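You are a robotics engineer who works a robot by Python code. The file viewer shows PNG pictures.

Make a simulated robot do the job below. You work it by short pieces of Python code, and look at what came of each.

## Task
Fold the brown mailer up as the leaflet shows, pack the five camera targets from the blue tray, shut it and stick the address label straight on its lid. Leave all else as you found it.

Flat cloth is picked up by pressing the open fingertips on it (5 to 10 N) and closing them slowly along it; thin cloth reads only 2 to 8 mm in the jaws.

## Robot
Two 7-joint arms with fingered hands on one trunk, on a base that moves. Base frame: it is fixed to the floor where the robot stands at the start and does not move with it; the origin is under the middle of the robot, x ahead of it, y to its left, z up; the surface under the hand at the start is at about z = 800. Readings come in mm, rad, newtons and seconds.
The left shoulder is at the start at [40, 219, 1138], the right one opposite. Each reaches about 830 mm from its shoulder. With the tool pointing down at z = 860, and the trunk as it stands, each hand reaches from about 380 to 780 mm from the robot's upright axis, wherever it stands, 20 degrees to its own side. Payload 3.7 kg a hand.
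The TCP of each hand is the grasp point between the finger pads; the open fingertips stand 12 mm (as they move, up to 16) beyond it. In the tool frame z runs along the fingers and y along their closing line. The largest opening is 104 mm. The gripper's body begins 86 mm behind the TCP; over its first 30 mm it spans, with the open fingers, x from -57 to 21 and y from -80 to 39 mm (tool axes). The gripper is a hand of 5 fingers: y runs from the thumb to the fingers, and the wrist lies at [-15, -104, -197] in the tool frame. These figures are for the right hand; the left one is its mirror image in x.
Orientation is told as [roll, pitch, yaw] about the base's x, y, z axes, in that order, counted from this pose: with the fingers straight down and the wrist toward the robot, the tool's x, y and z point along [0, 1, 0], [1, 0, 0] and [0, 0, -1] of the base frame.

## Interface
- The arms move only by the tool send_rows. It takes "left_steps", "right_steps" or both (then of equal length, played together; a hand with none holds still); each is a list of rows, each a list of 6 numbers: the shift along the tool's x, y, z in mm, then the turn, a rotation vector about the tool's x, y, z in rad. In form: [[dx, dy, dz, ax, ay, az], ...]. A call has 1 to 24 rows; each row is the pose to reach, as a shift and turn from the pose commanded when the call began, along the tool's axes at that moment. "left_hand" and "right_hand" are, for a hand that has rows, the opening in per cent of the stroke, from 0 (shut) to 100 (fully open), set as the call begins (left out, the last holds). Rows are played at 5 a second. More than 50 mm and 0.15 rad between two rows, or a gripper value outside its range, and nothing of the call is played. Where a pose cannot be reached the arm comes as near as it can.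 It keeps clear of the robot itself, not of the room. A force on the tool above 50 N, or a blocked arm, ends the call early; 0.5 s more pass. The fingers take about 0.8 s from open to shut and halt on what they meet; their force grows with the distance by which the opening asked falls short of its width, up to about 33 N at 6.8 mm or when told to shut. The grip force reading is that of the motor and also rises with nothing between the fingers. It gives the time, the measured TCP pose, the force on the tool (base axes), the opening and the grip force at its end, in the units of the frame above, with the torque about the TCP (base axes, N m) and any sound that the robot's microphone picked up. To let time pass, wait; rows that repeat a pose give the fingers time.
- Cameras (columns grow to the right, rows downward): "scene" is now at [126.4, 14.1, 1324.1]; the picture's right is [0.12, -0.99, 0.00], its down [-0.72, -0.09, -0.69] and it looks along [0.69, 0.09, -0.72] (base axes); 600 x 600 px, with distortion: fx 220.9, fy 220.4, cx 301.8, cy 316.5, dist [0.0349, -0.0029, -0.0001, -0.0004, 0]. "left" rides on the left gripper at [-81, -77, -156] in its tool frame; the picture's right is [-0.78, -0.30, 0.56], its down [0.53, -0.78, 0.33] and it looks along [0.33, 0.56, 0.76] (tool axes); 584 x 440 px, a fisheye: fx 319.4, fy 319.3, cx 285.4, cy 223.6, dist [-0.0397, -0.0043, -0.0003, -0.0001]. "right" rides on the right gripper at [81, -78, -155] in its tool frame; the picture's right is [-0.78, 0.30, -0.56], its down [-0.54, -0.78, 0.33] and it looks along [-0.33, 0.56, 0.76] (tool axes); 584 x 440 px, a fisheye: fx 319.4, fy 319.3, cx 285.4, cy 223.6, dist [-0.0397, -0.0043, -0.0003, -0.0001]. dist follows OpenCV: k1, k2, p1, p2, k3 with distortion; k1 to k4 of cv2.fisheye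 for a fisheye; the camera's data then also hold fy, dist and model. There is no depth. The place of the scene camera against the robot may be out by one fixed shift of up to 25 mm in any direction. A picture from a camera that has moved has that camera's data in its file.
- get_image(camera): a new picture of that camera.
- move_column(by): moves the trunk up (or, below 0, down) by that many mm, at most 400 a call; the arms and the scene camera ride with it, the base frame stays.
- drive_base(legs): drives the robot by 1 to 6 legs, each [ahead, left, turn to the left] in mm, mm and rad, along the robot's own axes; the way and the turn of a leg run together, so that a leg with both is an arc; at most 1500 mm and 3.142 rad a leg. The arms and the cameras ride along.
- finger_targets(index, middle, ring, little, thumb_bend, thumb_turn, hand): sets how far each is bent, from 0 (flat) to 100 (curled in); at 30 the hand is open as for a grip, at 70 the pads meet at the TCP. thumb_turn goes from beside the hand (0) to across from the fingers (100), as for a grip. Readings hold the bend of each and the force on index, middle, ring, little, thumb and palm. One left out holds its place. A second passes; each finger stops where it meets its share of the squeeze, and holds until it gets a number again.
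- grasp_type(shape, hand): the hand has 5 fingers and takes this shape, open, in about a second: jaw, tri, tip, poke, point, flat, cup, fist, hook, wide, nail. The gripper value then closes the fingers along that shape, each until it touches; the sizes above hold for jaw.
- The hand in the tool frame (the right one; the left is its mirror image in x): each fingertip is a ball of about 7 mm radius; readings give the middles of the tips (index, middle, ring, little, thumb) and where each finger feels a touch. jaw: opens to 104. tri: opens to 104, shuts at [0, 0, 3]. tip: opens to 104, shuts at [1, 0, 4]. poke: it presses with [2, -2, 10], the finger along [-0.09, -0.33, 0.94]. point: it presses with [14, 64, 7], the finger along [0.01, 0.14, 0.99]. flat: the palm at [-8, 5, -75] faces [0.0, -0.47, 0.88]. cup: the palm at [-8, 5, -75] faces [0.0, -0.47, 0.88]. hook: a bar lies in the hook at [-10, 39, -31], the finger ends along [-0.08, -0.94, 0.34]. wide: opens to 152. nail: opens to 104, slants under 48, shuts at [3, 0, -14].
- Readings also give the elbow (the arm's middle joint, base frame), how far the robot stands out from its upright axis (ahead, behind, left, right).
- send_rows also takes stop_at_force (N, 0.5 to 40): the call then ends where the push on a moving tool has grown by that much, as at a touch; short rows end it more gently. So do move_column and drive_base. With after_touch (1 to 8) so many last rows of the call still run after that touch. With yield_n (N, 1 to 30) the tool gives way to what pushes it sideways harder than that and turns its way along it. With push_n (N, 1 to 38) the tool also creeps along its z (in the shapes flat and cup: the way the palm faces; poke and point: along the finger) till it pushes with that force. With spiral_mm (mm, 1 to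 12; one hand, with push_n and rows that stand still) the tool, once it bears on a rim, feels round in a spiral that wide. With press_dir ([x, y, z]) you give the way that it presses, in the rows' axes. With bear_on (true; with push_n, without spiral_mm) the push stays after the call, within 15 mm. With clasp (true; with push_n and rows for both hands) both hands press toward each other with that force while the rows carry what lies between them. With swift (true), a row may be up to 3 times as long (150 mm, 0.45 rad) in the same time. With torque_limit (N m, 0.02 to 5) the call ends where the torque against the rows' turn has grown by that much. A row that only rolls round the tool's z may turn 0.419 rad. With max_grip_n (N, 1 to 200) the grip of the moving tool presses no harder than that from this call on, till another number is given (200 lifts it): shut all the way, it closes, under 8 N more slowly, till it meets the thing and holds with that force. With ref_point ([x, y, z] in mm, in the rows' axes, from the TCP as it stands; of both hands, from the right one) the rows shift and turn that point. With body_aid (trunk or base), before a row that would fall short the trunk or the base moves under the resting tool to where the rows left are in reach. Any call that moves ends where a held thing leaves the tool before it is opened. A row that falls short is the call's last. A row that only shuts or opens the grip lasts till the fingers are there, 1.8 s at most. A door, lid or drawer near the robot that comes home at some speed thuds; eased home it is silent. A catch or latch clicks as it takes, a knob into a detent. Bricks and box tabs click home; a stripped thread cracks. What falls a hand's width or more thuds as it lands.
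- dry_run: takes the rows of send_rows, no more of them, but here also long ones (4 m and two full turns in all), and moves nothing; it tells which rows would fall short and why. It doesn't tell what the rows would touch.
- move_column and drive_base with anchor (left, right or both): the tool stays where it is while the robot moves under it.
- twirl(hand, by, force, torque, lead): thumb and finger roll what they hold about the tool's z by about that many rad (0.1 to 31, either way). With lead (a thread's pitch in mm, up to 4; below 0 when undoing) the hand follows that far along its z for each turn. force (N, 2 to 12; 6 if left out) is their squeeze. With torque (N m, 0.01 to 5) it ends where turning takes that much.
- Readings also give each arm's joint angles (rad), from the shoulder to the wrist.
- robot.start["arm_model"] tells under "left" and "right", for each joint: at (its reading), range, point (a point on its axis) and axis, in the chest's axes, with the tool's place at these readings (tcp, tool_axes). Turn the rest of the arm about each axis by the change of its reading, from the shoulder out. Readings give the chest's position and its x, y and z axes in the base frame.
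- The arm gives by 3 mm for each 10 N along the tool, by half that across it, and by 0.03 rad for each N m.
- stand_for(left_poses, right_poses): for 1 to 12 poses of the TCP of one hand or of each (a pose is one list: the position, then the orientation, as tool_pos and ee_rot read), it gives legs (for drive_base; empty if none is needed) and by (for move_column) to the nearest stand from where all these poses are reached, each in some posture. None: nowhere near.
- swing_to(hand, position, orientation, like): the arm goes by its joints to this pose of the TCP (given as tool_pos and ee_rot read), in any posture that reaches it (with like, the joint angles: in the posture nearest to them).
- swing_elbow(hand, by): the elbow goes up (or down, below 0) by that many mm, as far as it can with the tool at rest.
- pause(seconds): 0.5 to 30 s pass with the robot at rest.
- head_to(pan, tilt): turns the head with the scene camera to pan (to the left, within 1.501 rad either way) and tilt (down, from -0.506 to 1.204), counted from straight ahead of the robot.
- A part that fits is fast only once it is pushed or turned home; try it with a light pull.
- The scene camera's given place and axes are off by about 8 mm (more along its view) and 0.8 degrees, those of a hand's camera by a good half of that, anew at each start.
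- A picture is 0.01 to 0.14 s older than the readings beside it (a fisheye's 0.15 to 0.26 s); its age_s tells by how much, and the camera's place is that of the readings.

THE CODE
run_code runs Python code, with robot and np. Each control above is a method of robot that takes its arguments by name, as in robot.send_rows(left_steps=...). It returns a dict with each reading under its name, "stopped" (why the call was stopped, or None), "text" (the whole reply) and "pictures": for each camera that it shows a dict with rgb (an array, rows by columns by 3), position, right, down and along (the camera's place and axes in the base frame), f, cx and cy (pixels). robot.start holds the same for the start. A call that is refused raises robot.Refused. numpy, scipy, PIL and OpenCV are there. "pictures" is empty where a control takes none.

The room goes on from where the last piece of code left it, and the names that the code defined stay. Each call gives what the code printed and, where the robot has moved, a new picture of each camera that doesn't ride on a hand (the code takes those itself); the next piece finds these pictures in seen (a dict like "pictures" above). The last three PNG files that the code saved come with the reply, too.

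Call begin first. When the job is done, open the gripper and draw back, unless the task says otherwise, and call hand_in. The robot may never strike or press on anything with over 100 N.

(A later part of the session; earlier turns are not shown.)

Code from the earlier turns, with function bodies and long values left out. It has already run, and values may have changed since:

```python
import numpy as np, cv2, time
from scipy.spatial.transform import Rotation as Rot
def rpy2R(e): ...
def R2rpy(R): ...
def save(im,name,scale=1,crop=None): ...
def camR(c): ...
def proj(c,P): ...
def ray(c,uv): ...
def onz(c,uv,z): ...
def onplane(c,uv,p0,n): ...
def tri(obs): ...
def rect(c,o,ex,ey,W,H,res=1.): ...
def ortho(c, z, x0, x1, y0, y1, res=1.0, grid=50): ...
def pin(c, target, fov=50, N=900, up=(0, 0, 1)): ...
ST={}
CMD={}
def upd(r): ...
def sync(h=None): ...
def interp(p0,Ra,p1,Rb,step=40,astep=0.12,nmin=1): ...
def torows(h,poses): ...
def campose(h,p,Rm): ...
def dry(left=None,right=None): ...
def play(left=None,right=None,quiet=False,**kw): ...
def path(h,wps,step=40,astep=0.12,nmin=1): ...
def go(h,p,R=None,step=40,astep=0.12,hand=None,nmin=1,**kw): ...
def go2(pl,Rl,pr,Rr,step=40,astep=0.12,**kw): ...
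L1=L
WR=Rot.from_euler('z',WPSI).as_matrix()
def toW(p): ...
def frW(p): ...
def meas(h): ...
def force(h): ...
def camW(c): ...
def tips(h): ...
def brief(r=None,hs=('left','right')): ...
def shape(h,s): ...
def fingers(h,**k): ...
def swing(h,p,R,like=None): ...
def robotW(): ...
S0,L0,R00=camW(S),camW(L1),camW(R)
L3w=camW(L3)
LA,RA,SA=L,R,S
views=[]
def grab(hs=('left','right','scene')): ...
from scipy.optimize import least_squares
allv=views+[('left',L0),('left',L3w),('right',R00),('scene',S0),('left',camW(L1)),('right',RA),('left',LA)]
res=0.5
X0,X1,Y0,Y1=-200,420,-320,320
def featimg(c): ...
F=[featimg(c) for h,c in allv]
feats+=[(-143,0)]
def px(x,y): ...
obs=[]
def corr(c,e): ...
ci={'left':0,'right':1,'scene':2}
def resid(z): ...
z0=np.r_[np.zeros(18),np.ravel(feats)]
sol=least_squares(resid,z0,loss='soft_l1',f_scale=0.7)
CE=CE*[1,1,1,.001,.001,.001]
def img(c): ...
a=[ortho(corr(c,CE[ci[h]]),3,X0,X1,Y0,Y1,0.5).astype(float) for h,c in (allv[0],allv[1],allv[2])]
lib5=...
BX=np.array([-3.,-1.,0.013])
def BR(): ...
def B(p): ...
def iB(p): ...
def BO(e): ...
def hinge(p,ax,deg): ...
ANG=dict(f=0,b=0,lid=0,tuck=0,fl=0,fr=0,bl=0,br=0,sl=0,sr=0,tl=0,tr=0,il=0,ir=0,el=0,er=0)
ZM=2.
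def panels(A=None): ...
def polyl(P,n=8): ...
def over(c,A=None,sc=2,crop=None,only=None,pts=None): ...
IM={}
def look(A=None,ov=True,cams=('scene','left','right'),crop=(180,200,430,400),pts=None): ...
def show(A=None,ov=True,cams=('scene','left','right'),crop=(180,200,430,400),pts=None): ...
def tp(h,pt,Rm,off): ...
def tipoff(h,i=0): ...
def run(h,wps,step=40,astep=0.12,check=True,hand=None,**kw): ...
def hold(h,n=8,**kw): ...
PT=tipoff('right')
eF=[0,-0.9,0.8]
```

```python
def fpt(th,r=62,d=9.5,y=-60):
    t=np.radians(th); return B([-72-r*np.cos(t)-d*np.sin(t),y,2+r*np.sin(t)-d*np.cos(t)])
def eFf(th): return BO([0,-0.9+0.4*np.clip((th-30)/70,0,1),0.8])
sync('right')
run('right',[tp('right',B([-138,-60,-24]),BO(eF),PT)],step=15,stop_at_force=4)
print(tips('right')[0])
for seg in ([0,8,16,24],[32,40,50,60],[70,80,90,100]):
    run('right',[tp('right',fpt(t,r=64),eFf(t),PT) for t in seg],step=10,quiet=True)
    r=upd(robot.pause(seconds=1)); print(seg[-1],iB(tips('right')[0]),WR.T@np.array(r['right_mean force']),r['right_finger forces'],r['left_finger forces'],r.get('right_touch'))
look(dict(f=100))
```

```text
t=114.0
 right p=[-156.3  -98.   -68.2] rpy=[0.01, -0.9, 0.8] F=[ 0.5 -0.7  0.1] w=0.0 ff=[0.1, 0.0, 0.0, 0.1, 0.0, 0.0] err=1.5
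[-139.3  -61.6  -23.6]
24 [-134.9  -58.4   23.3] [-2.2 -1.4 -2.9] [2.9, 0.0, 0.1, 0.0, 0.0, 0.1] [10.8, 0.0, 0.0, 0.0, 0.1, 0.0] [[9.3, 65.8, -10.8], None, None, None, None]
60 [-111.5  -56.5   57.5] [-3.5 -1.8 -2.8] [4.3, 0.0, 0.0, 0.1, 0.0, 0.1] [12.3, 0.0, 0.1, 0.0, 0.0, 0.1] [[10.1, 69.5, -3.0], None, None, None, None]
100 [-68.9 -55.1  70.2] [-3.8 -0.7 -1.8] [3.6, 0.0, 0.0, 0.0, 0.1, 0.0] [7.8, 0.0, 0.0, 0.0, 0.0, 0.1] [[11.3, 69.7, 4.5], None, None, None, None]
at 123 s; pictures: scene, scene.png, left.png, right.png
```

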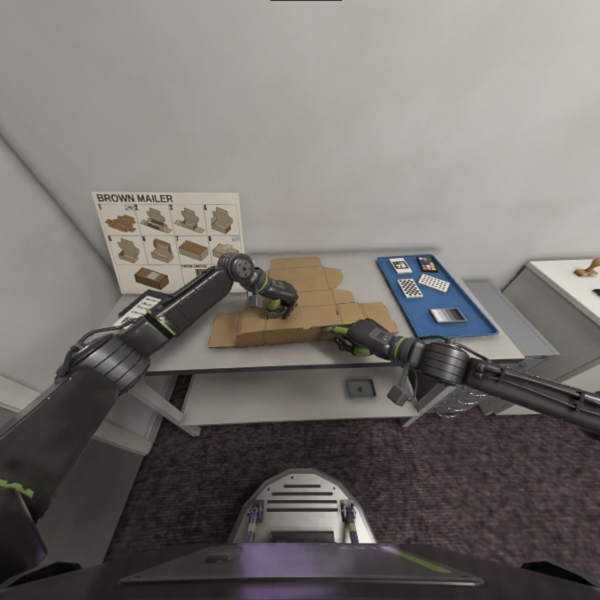

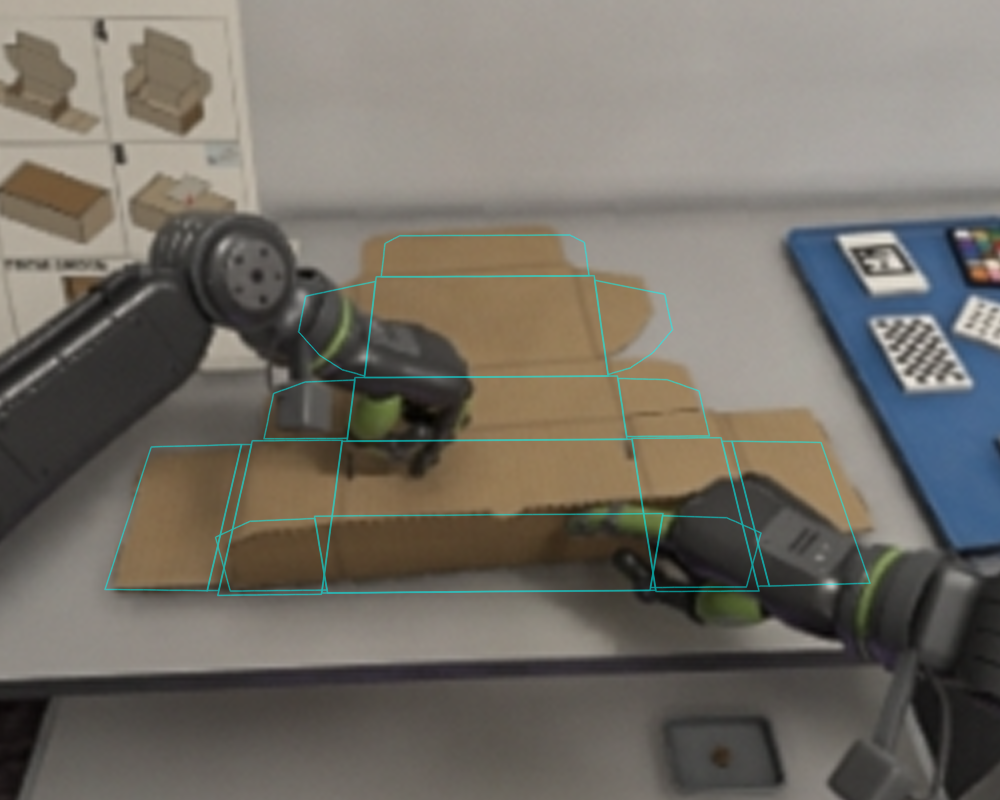

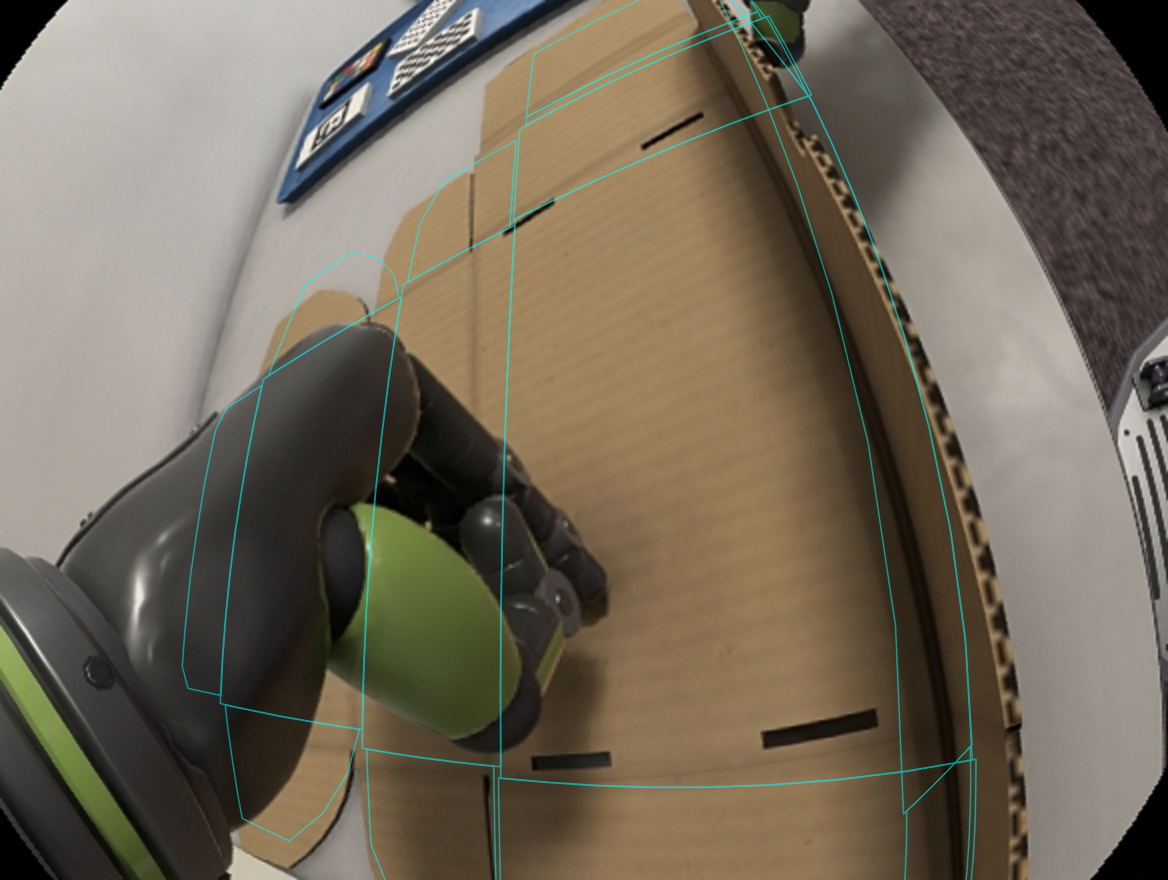

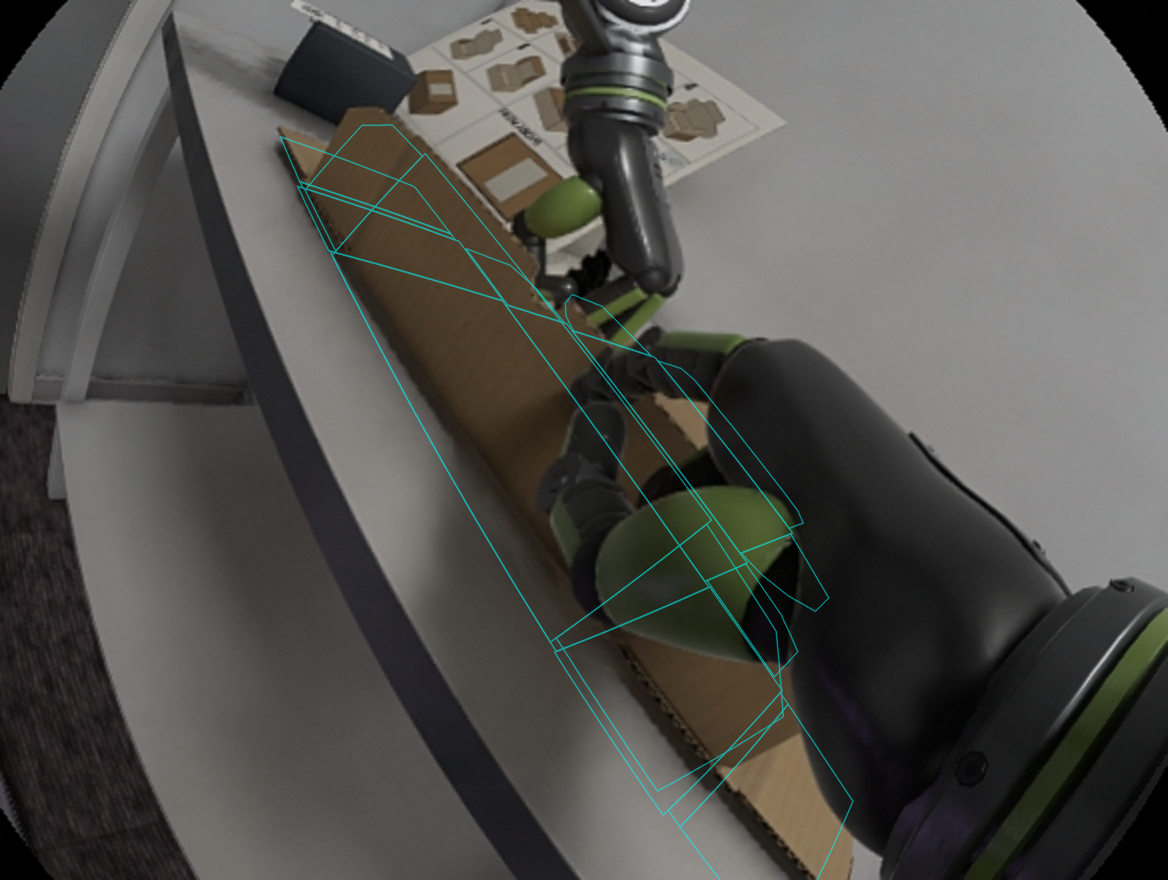

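```python
lib6 = r'''
from scipy.optimize import least_squares, minimize
FLAT={'base':[(-72,-117),(72,-117),(72,117),(-72,117)],'f':[(-72,-113),(-145,-113),(-145,113),(-72,113)],'b':[(72,-113),(146,-113),(146,113),(72,113)],
'lid':[(146,-105),(286,-105),(286,105),(146,105)],'tuck':[(286,-100),(340,-100),(353,-86),(353,86),(340,100),(286,100)]}
for s,n in((1,'l'),(-1,'r')):
    FLAT['f'+n]=[(-75,113*s),(-75,180*s),(-127,180*s),(-141,155*s),(-143,113*s)]
    FLAT['b'+n]=[(75,113*s),(75,180*s),(127,180*s),(141,155*s),(143,113*s)]
    FLAT['e'+n]=[(148,105*s),(156,125*s),(175,147*s),(206,169*s),(257,169*s),(279,105*s)]
    FLAT['s'+n]=[(-73,117*s),(73,117*s),(73,189*s),(-73,189*s)]
    FLAT['t'+n]=[(-69,189*s),(69,189*s),(69,197*s),(-69,197*s)]
    FLAT['i'+n]=[(-69,197*s),(69,197*s),(67,268*s),(-67,268*s)]
ANG.update(X=BX[0],Y=BX[1],yaw=np.degrees(BX[2]),Z=0,pitch=0,roll=0)
def setbx():
    BX[:]=[ANG['X'],ANG['Y'],np.radians(ANG['yaw'])]
def frames(A=None):
    a=dict(ANG); a.update(A or {}); z=ZM; T={}
    T0=np.eye(4); T0[:3,:3]=Rot.from_euler('xyz',[a['roll'],a['pitch'],a['yaw']],degrees=True).as_matrix(); T0[:3,3]=[a['X'],a['Y'],a['Z']]
    T['base']=T0
    T['f']=T0@hinge((-72,0,z),(0,1,0),a['f']); T['b']=T0@hinge((72,0,z),(0,-1,0),a['b'])
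    T['lid']=T['b']@hinge((146,0,z),(0,-1,0),a['lid']); T['tuck']=T['lid']@hinge((286,0,z),(0,-1,0),a['tuck'])
    for s,n in((1,'l'),(-1,'r')):
        T['f'+n]=T['f']@hinge((0,113*s,z),(s,0,0),a['f'+n]); T['b'+n]=T['b']@hinge((0,113*s,z),(s,0,0),a['b'+n])
        T['e'+n]=T['lid']@hinge((0,105*s,z),(s,0,0),a['e'+n]); T['s'+n]=T0@hinge((0,117*s,z),(s,0,0),a['s'+n])
        T['t'+n]=T['s'+n]@hinge((0,189*s,z),(s,0,0),a['t'+n]); T['i'+n]=T['t'+n]@hinge((0,197*s,z),(s,0,0),a['i'+n])
    return T
def ppt(n,x,y,d=0,A=None,T=None):
    """W point of flat coordinate x,y on panel n, d mm toward its inner (upper) face"""
    T=T or frames(A); return (T[n]@[x,y,ZM+d,1])[:3]
def panels(A=None):
    T=frames(A)
    return {n:(np.c_[np.array(p,float),np.full(len(p),ZM),np.ones(len(p))]@T[n].T)[:,:3] for n,p in FLAT.items()}
CROP=(180,170,430,400)
def disp2px(cam,uv):
    if cam=='scene': return (np.array(uv)+0.5)/4-0.5+CROP[:2]
    return (np.array(uv)+0.5)/2-0.5
def dray(cam,uv): return (IM[cam],disp2px(cam,uv))
def fit(obs,keys,commit=True):
    """obs: (cam,uv_display,panel,(x,y)) or (cam,uv,panel,(x,y),(x2,y2)) for a point on a line"""
    def res(z):
        T=frames(dict(zip(keys,z))); r=[]
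        for o in obs:
            c=IM[o[0]]; v=ray(c,disp2px(o[0],o[1])); p=ppt(o[2],*o[3],T=T)-c['position']
            if len(o)==4: r+=list(np.cross(p,v))
            else:
                q=ppt(o[2],*o[4],T=T)-c['position']; n=np.cross(q-p,v); r.append(p@n/np.linalg.norm(n))
        return np.r_[r,(z-z0)*0.01]
    z0=np.array([ANG[k] for k in keys],float); s=least_squares(res,z0)
    d={k:round(float(x),1) for k,x in zip(keys,s.x)}; print(d,'max res %.1f'%np.abs(s.fun).max())
    if commit: ANG.update(d); setbx()
    return d
def classmap(c):
    o=cv2.GaussianBlur(c['rgb'].astype(np.float32),(0,0),0.6); s=o.sum(2)+1
    br=np.clip(((o[...,0]-o[...,2])/s-0.03)/0.12,0,1)
    g=o.mean(2)
    known=(((g>95)&(br<0.99))|((br>0.6)&(g>35)))&(o[...,1]<o[...,0]+4)|((o[...,2]>o[...,0]+30))
    known=cv2.erode(known.astype(np.uint8),np.ones((3,3),np.uint8))
    lf=np.array([[150,186,0],[150,600,0],[330,600,290],[330,186,290]],float)
    m=np.zeros(g.shape,np.uint8); uv=proj(c,polyl(lf)); 
    if np.abs(uv).max()<5000: cv2.fillPoly(m,[uv.astype(np.int32)],1); known[(m>0)&(br>0.3)]=0
    return br,known.astype(np.float32)
def sil(c,P,sh):
    m=np.zeros((sh[0]*2,sh[1]*2),np.uint8)
    for n,p in P.items():
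        uv=(proj(c,polyl(p,5))+0.5)*2-0.5
        if np.abs(uv).max()>6000: uv=uv[np.abs(uv).max(1)<6000]
        if len(uv)>2: cv2.fillPoly(m,[np.round(uv*8).astype(np.int32)],255,cv2.LINE_8,3)
    return cv2.resize(m,(sh[1],sh[0]),interpolation=cv2.INTER_AREA).astype(np.float32)/255
def auto(keys,cams=('scene','left','right'),commit=True,st=4):
    CM={c:classmap(IM[c]) for c in cams}
    def loss(z):
        P=panels(dict(zip(keys,z))); t=0
        for c in cams:
            br,k=CM[c]; t+=(np.abs(sil(IM[c],P,br.shape)-br)*k).sum()*(4 if c=='scene' else 1)
        return t
    z=np.array([ANG[k] for k in keys],float); best=loss(z); l0=best
    sc=np.array([0.4 if k in('yaw','pitch','roll') else 1 for k in keys])
    while st>0.3:
        imp=False
        for i in range(len(z)):
            for sg in(1,-1):
                while True:
                    y=z.copy(); y[i]+=sg*st*sc[i]; l=loss(y)
                    if l<best-0.5: z,best,imp=y,l,True
                    else: break
        if not imp: st/=2
    d={k:round(float(x),1) for k,x in zip(keys,z)}; print(d,'loss %.0f -> %.0f'%(l0,best))
    if commit: ANG.update(d); setbx()
    return d
def look(A=None,ov=True,cams=('scene','left','right'),pts=None):
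    for c in cams: IM[c]=img(c)
    show(A,ov,cams,CROP,pts)
def sh(A=None,ov=True,cams=('scene','left','right'),pts=None): show(A,ov,cams,CROP,pts)
def mf(h,t=1):
    r=upd(robot.pause(seconds=t)); return WR.T@np.array(r[h+'_mean force'])
'''
open('lib6.py','w').write(lib6); exec(lib6)
ANG['f']=88; ANG['yaw']=6
auto(['X','Y','yaw','f','pitch','Z'],commit=False)
p,Rm=CMD['right']
for dx in (10,20,30,45):
    go('right',p+[-dx,0,-0.25*dx],quiet=True); print(dx,tips('right')[0],mf('right'),ST['right_finger forces'][0])
look(); auto(['X','Y','yaw','f']); sh()
```

```text
{'X': 3.5, 'Y': -3.5, 'yaw': 5.6, 'f': 88.0, 'pitch': 0.4, 'Z': 6.0} loss 21260 -> 9988
10 [-78.3 -57.9  70.1] [-2.3  0.4 -1.6] 2.5
20 [-89.9 -57.4  65.9] [-1.  -0.4 -1. ] 1.3
30 [-99.7 -58.   64.2] [-0.4  0.1 -0.1] 0.5
45 [-114.5  -60.1   59.2] [-0.   0.1  0.2] 0.0
{'X': 10.5, 'Y': -8.0, 'yaw': 6.4, 'f': 53.5} loss 39830 -> 9571
at 130 s; pictures: scene, scene.png, left.png, right.png
```

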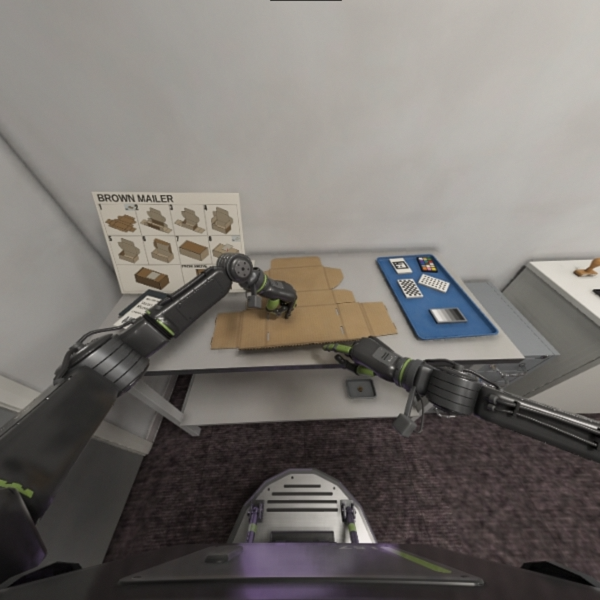

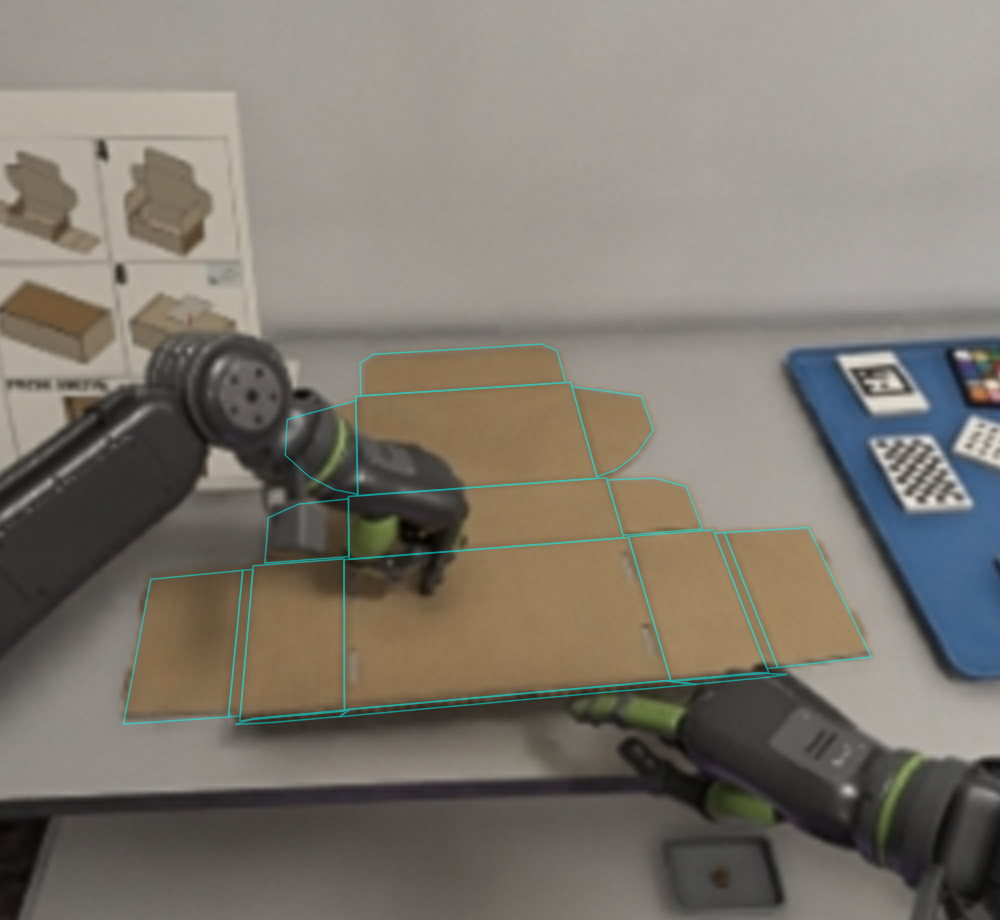

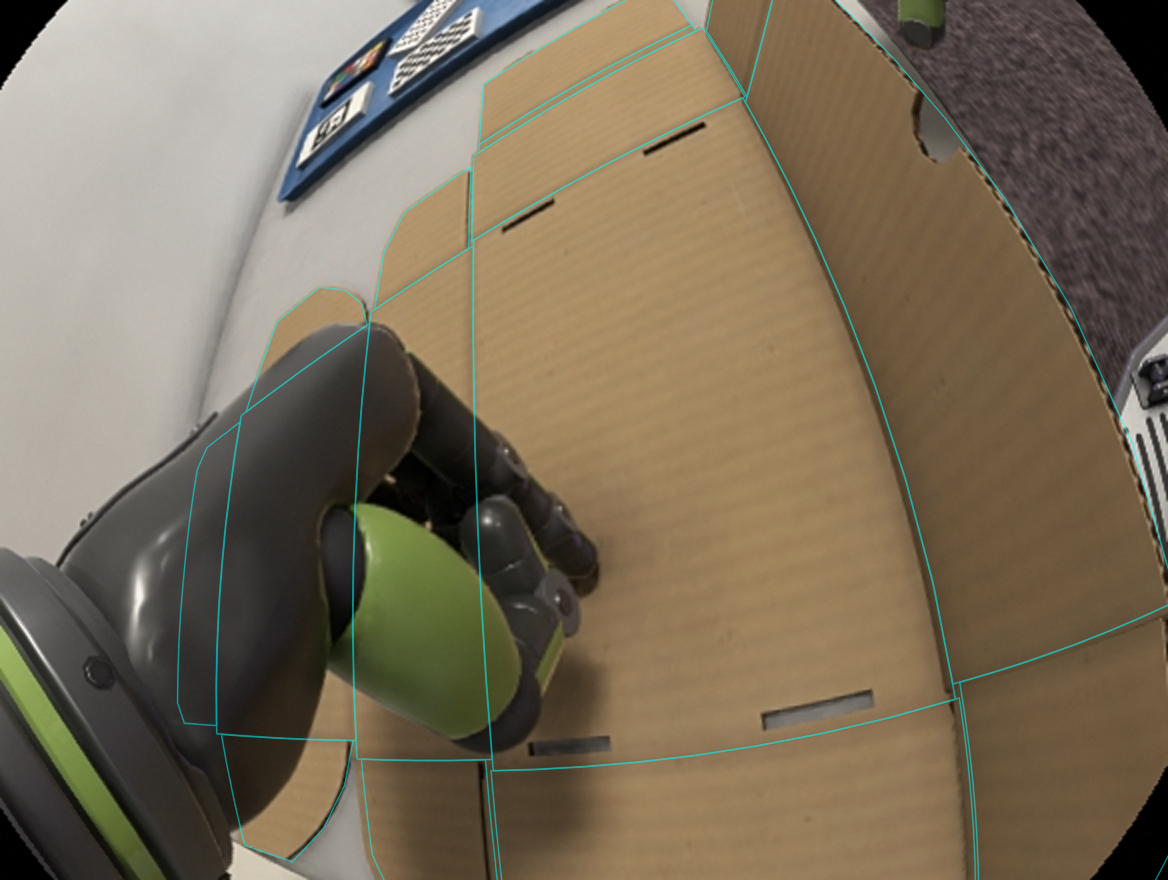

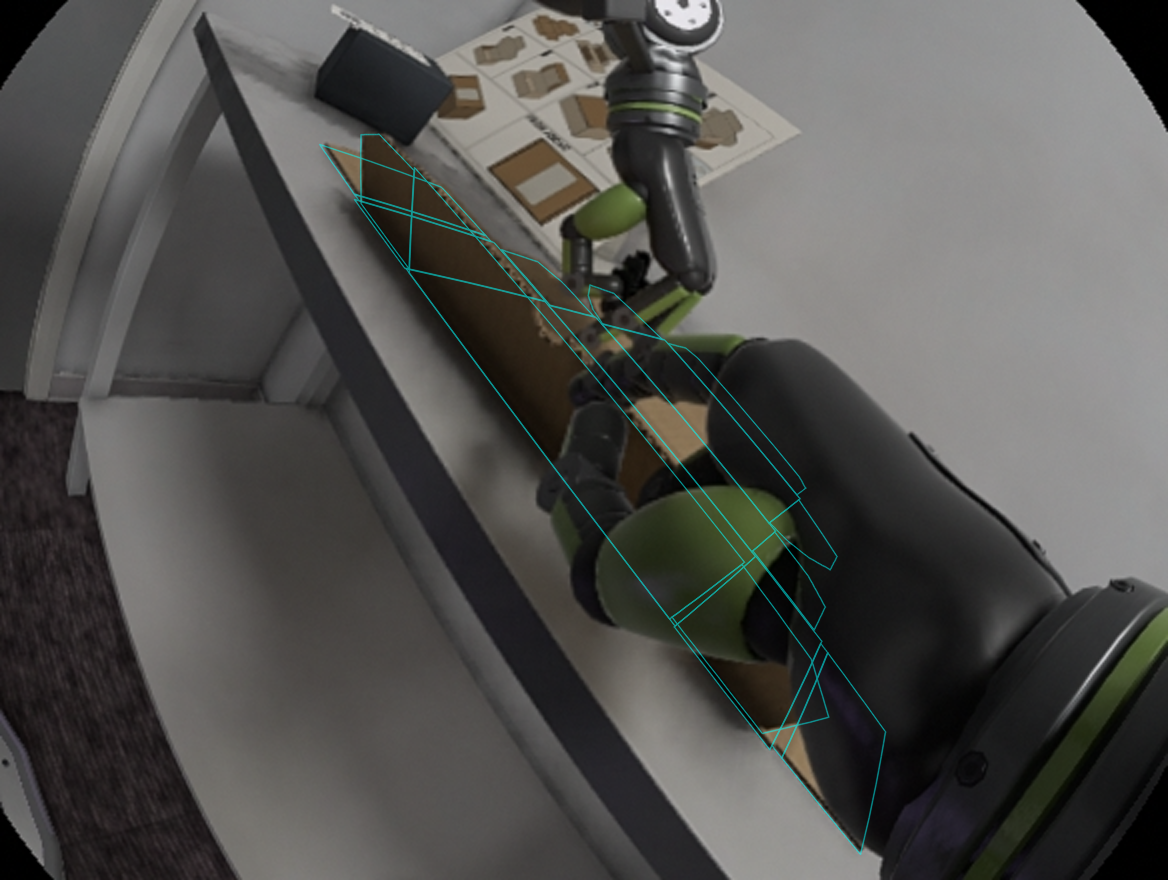

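```python
go('right',[-150,-230,120],[0,-0.3,0.9],quiet=True)
sync('left'); p,Rm=CMD['left']
go('left',p+[0,0,50],quiet=True); shape('left','jaw'); upd(robot.pause(seconds=0.7)); sync()
go('left',B([15,25,35]),BO([0,0,-1.35]),quiet=True); sync()
go('left',B([15,25,5]),step=5,stop_at_force=3)
play(left=[CMD['left']]*4,push_n=5)
print(tips('left'))
def drag(h,X,Y,yaw,n=5,step=8):
    p,Rm=CMD[h]; pb=iB(p); Rz=Rot.from_euler('z',np.radians(yaw)).as_matrix()
    q=Rz@pb+[X,Y,0]; Rn=Rz@BR().T@Rm
    r=play(**{h:path(h,[(q,Rn)],step,0.03)},push_n=n)
    ANG.update(X=X,Y=Y,yaw=yaw); setbx()
drag('left',-15,-25,2.0)
look(); auto(['X','Y','yaw','f']); sh()
```

```text
STOPPED: stopped in row 6 (left hand): the force on the tool changed by as much as was asked; the commanded pose now lies on the row's line, as far along as the tool got
t=137.9
 left p=[22.8 17.6 13.8] rpy=[0.0, -0.01, -1.23] F=[ 0.3 -0.1 -0.4] w=102.9 ff=[0.0, 0.6, 0.1, 0.0, 0.0, 0.0] err=0.0
t=139.2
 left p=[22.6 17.4 13.4] rpy=[0.0, -0.01, -1.23] F=[0.7 0.9 4.8] w=102.9 ff=[0.0, 4.9, 0.1, 0.0, 0.0, 0.0] err=0.0
[[ 35.5 -37.6  11.4]
 [ 52.3 -34.4   9.7]
 [ 68.7 -28.9  13.7]
 [ 79.9 -18.8  31.9]
 [  2.9  72.8  10.4]]
t=140.3
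 left p=[ 1.   0.6 12.9] rpy=[0.01, -0.01, -1.31] F=[2.  0.4 5.4] w=103.0 ff=[0.0, 5.0, 0.0, 0.0, 0.1, 0.0] err=0.0
{'X': 9.5, 'Y': -9.0, 'yaw': 6.4, 'f': 53.5} loss 32597 -> 10386
at 140 s; pictures: scene, scene.png, left.png, right.png
```

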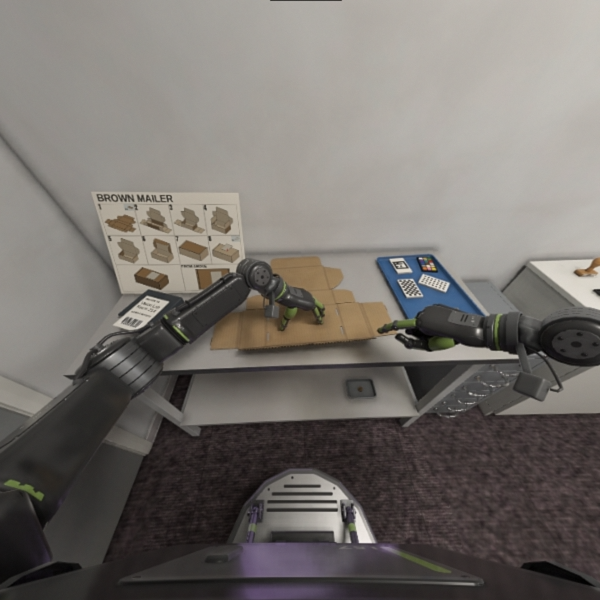

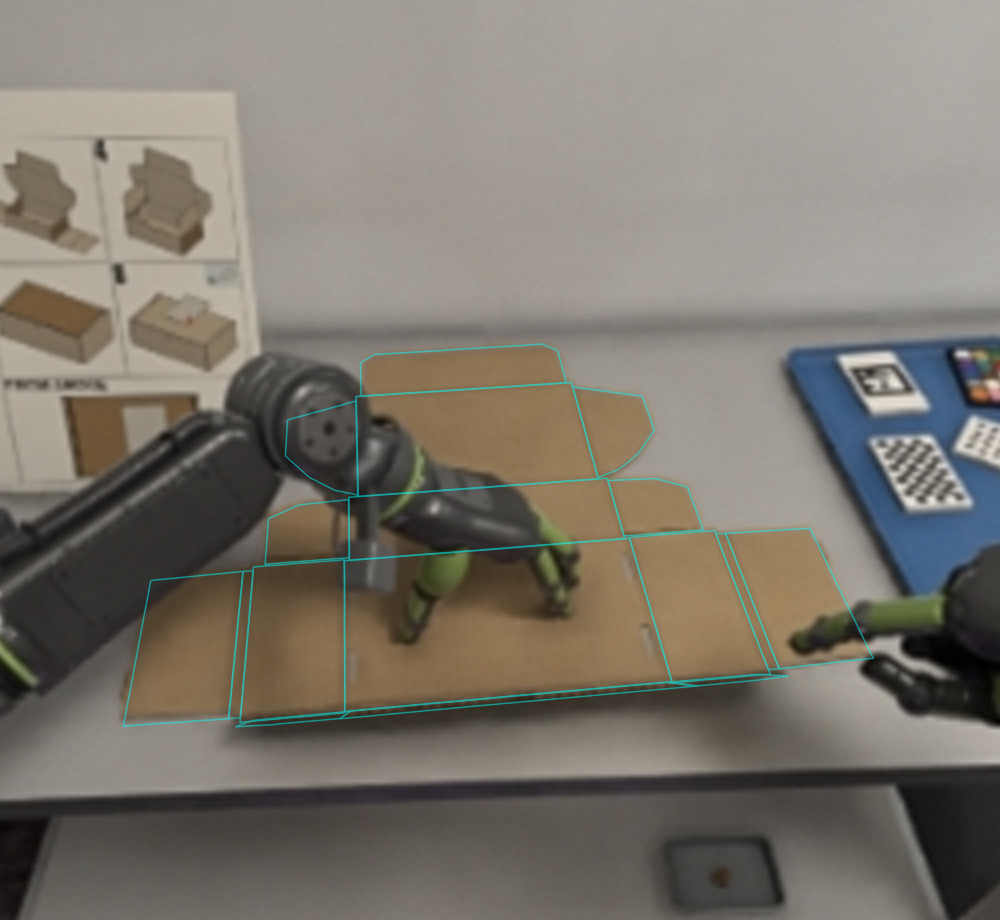

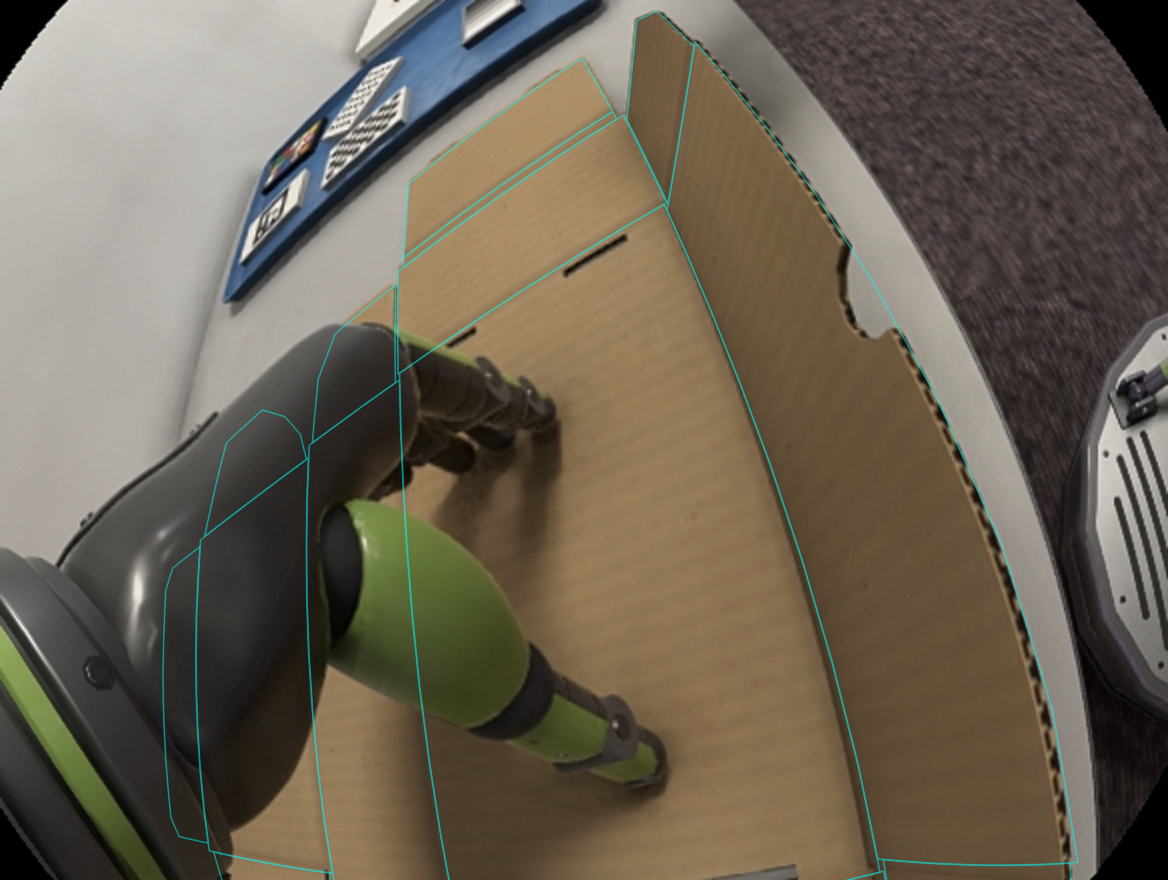

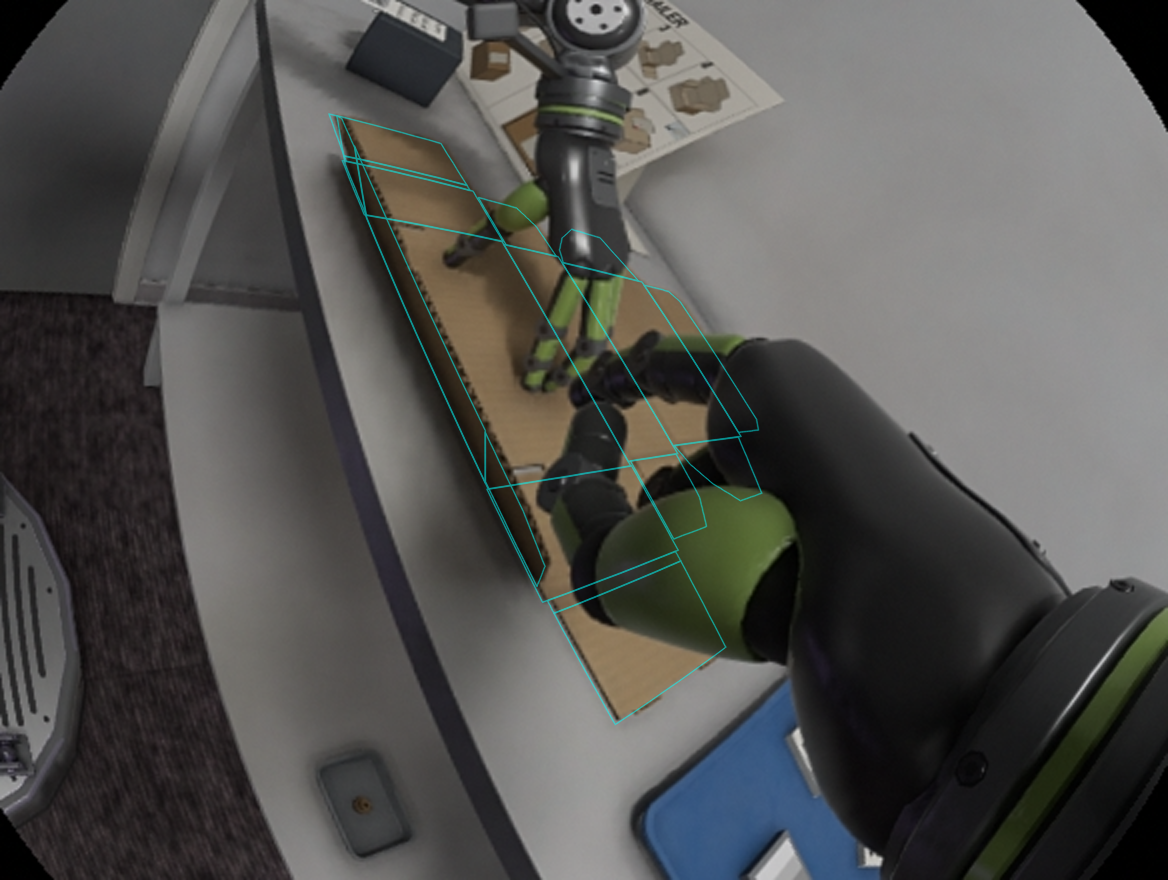

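```python
sync(); p,Rm=CMD['left']
go('left',p+[0,0,5],quiet=True)
z=p[2]+4
run('left',[(B([-55,0,z]),BO([0,0,-1.52]))],step=15,quiet=True)
run('left',[(B([-66,0,z]),BO([0,0,-1.52]))],step=4)
ANG.update(X=-92,Y=-28,yaw=2.4); setbx()
run('left',[(B([-66,0,z]),BO([0,0,-1.52]))],step=8)
print(iB(tips('left')))
look(); auto(['X','Y','yaw','f']); sh()
```

```text
t=143.1
 left p=[-57.8 -16.8  13.5] rpy=[-0.01, 0.01, -1.41] F=[1.2 0.2 2.4] w=102.9 ff=[0.6, 1.6, 0.1, 0.0, 0.4, 0.0] err=3.8
t=146.1
 left p=[-159.9  -30.4   16.5] rpy=[-0.01, 0.01, -1.48] F=[ 0.1 -0.2  0.8] w=96.0 ff=[0.3, 0.0, 0.0, 0.1, 0.3, 0.0] err=2.0
[[-71.4 -57.4  13.4]
 [-54.6 -57.8  12.5]
 [-37.1 -57.1  15.6]
 [-22.6 -53.   33.8]
 [-70.9  59.2  14.5]]
{'X': -95.0, 'Y': -24.0, 'yaw': 3.0, 'f': 52.5} loss 13895 -> 9748
at 146 s; pictures: scene, scene.png, left.png, right.png
```

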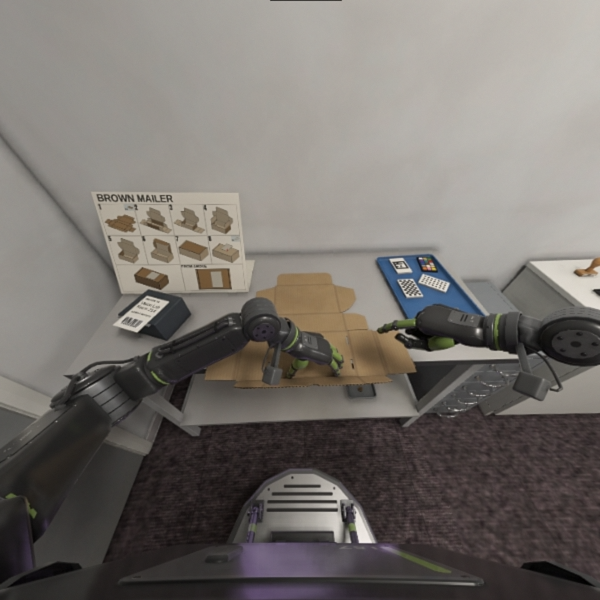

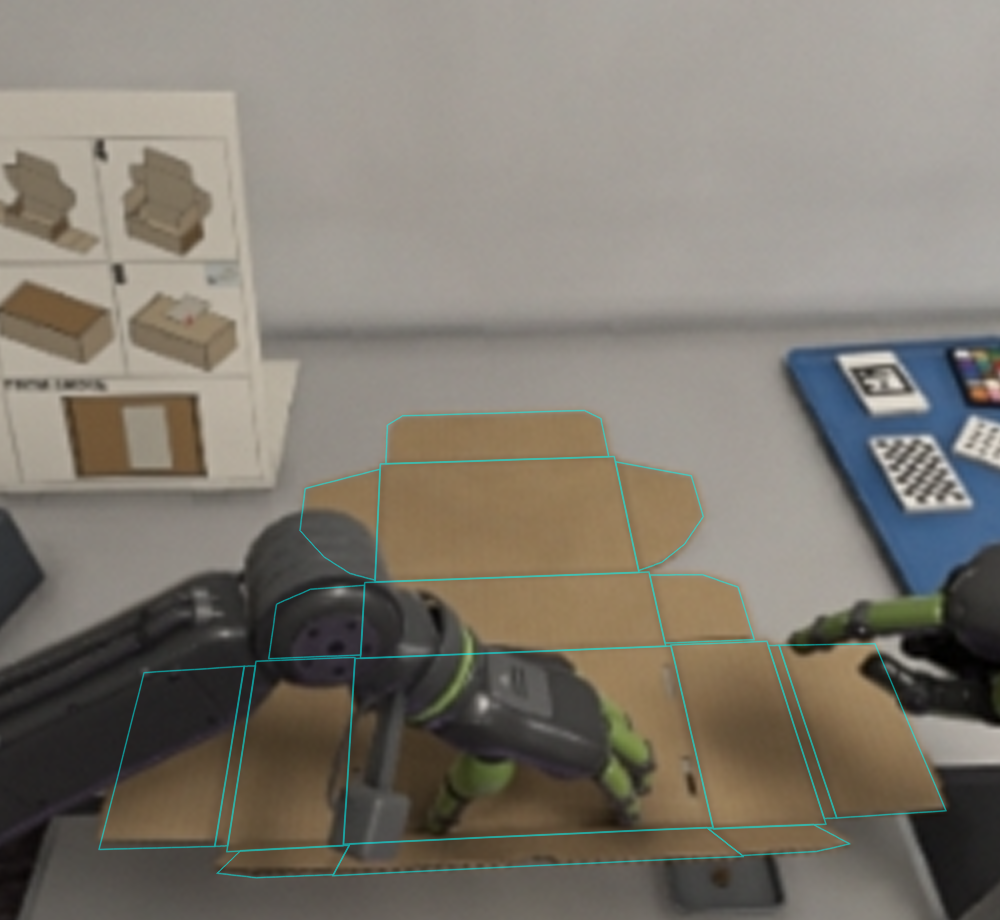

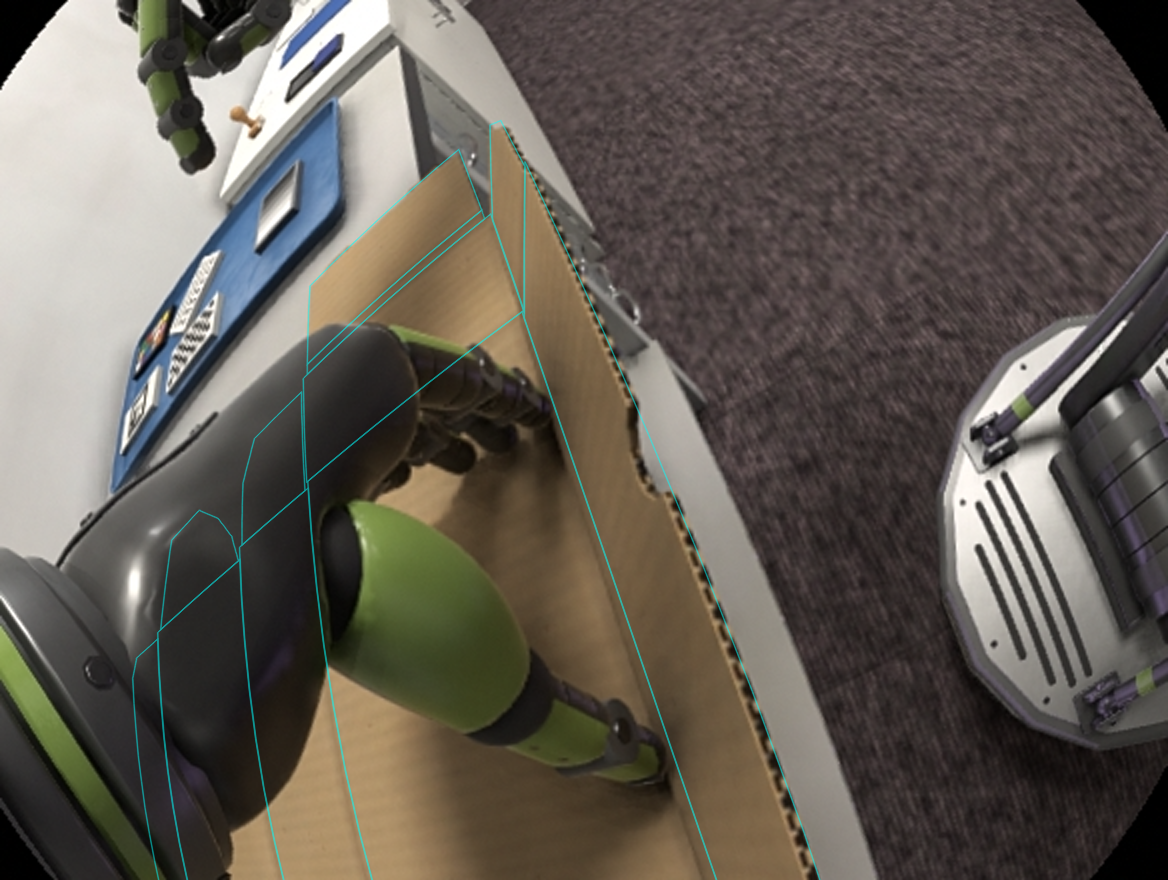

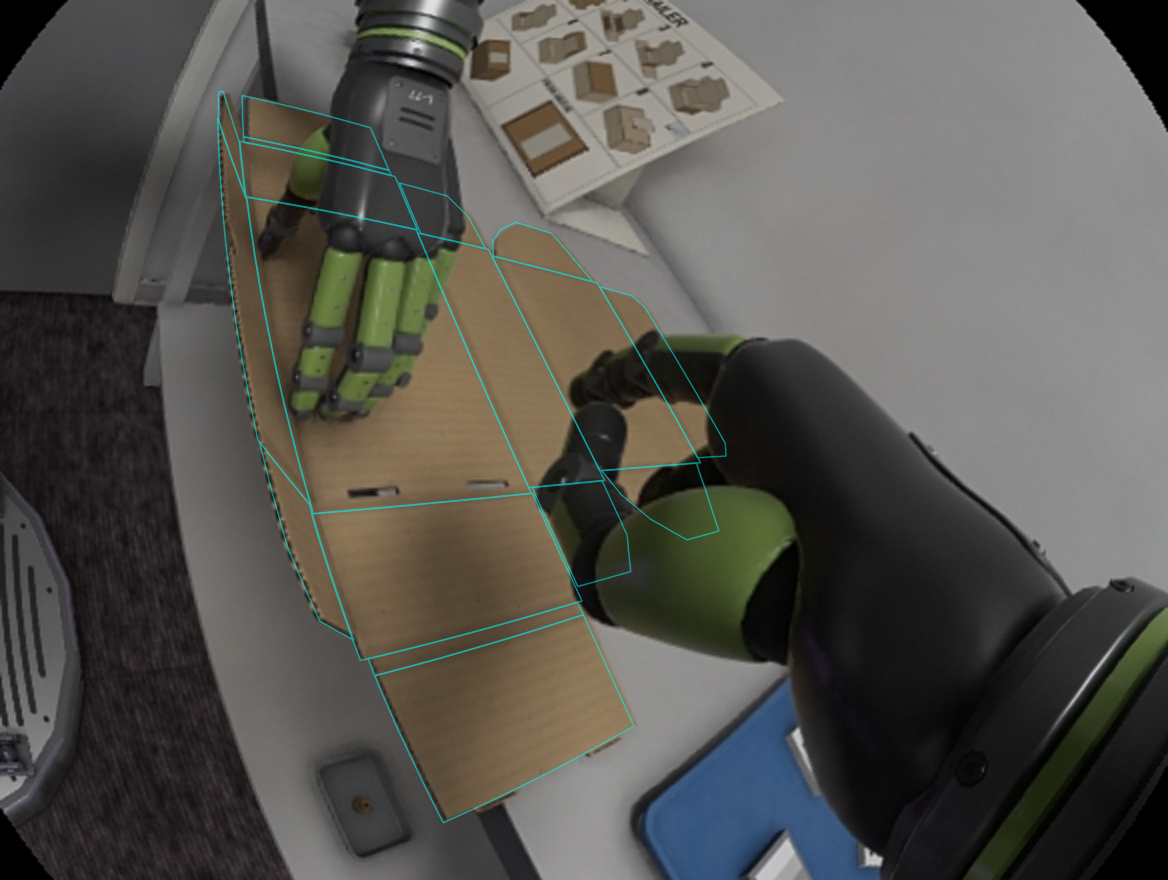

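```python
sync()
go('right',[-60,-200,170],[0,0,0.4],quiet=True)
shape('right','hook'); r=upd(robot.pause(seconds=1)); print(r['right_fingertips'],r['right_bend'])
for x in (330,350,380):
  for pit in (0,-0.3):
    P=tp('right',B([x,-40,40]),BO([0,pit,0.1]),[-10,39,-31]); print(x,pit,dry(right=[P]).split('\n')[0])
print(ST['trunk travel left (down, up)'])
look(ov=False)
```

```text
[[8.8, 33.0, -16.5], [-9.8, 37.1, -10.0], [-28.6, 31.2, -16.5], [-46.9, 20.9, -29.9], [49.5, 47.9, -42.3]] [59.0, 52.0, 58.0, 68.0, 77.0, 13.0]
330 0 right hand would fall short: row 1 (row 1: the arm is stretched; short by 12.0 mm and 0.017 rad; the last pose is in reach with the trunk moved by -100.0 mm; with body_aid the robot looks for a place from which the rows are in reach)
330 -0.3 every row is in reach
350 0 right hand would fall short: row 1 (row 1: the arm is stretched; short by 33.0 mm and 0.017 rad; no clear posture reaches the last pose from here; it does with the base 100.0 mm ahead and 0.0 to the left; with body_aid the robot looks for a place from which the rows are in reach)
350 -0.3 every row is in reach
380 0 right hand would fall short: row 1 (row 1: the arm is stretched; short by 64.0 mm and 0.052 rad; no clear posture reaches the last pose from here; it does with the base 100.0 mm ahead and 0.0 to the left and the trunk moved by -150.0; with body_aid the robot looks for a place from which the rows are in reach)
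380 -0.3 right hand would fall short: row 1 (row 1: the arm is stretched; short by 34.0 mm and 0.035 rad; no clear posture reaches the last pose from here; it does with the base 100.0 mm ahead and 0.0 to the left; with body_aid the robot looks for a place from which the rows are in reach)
[-370.0, 101.0]
at 153 s; pictures: scene, scene.png, left.png, right.png
```

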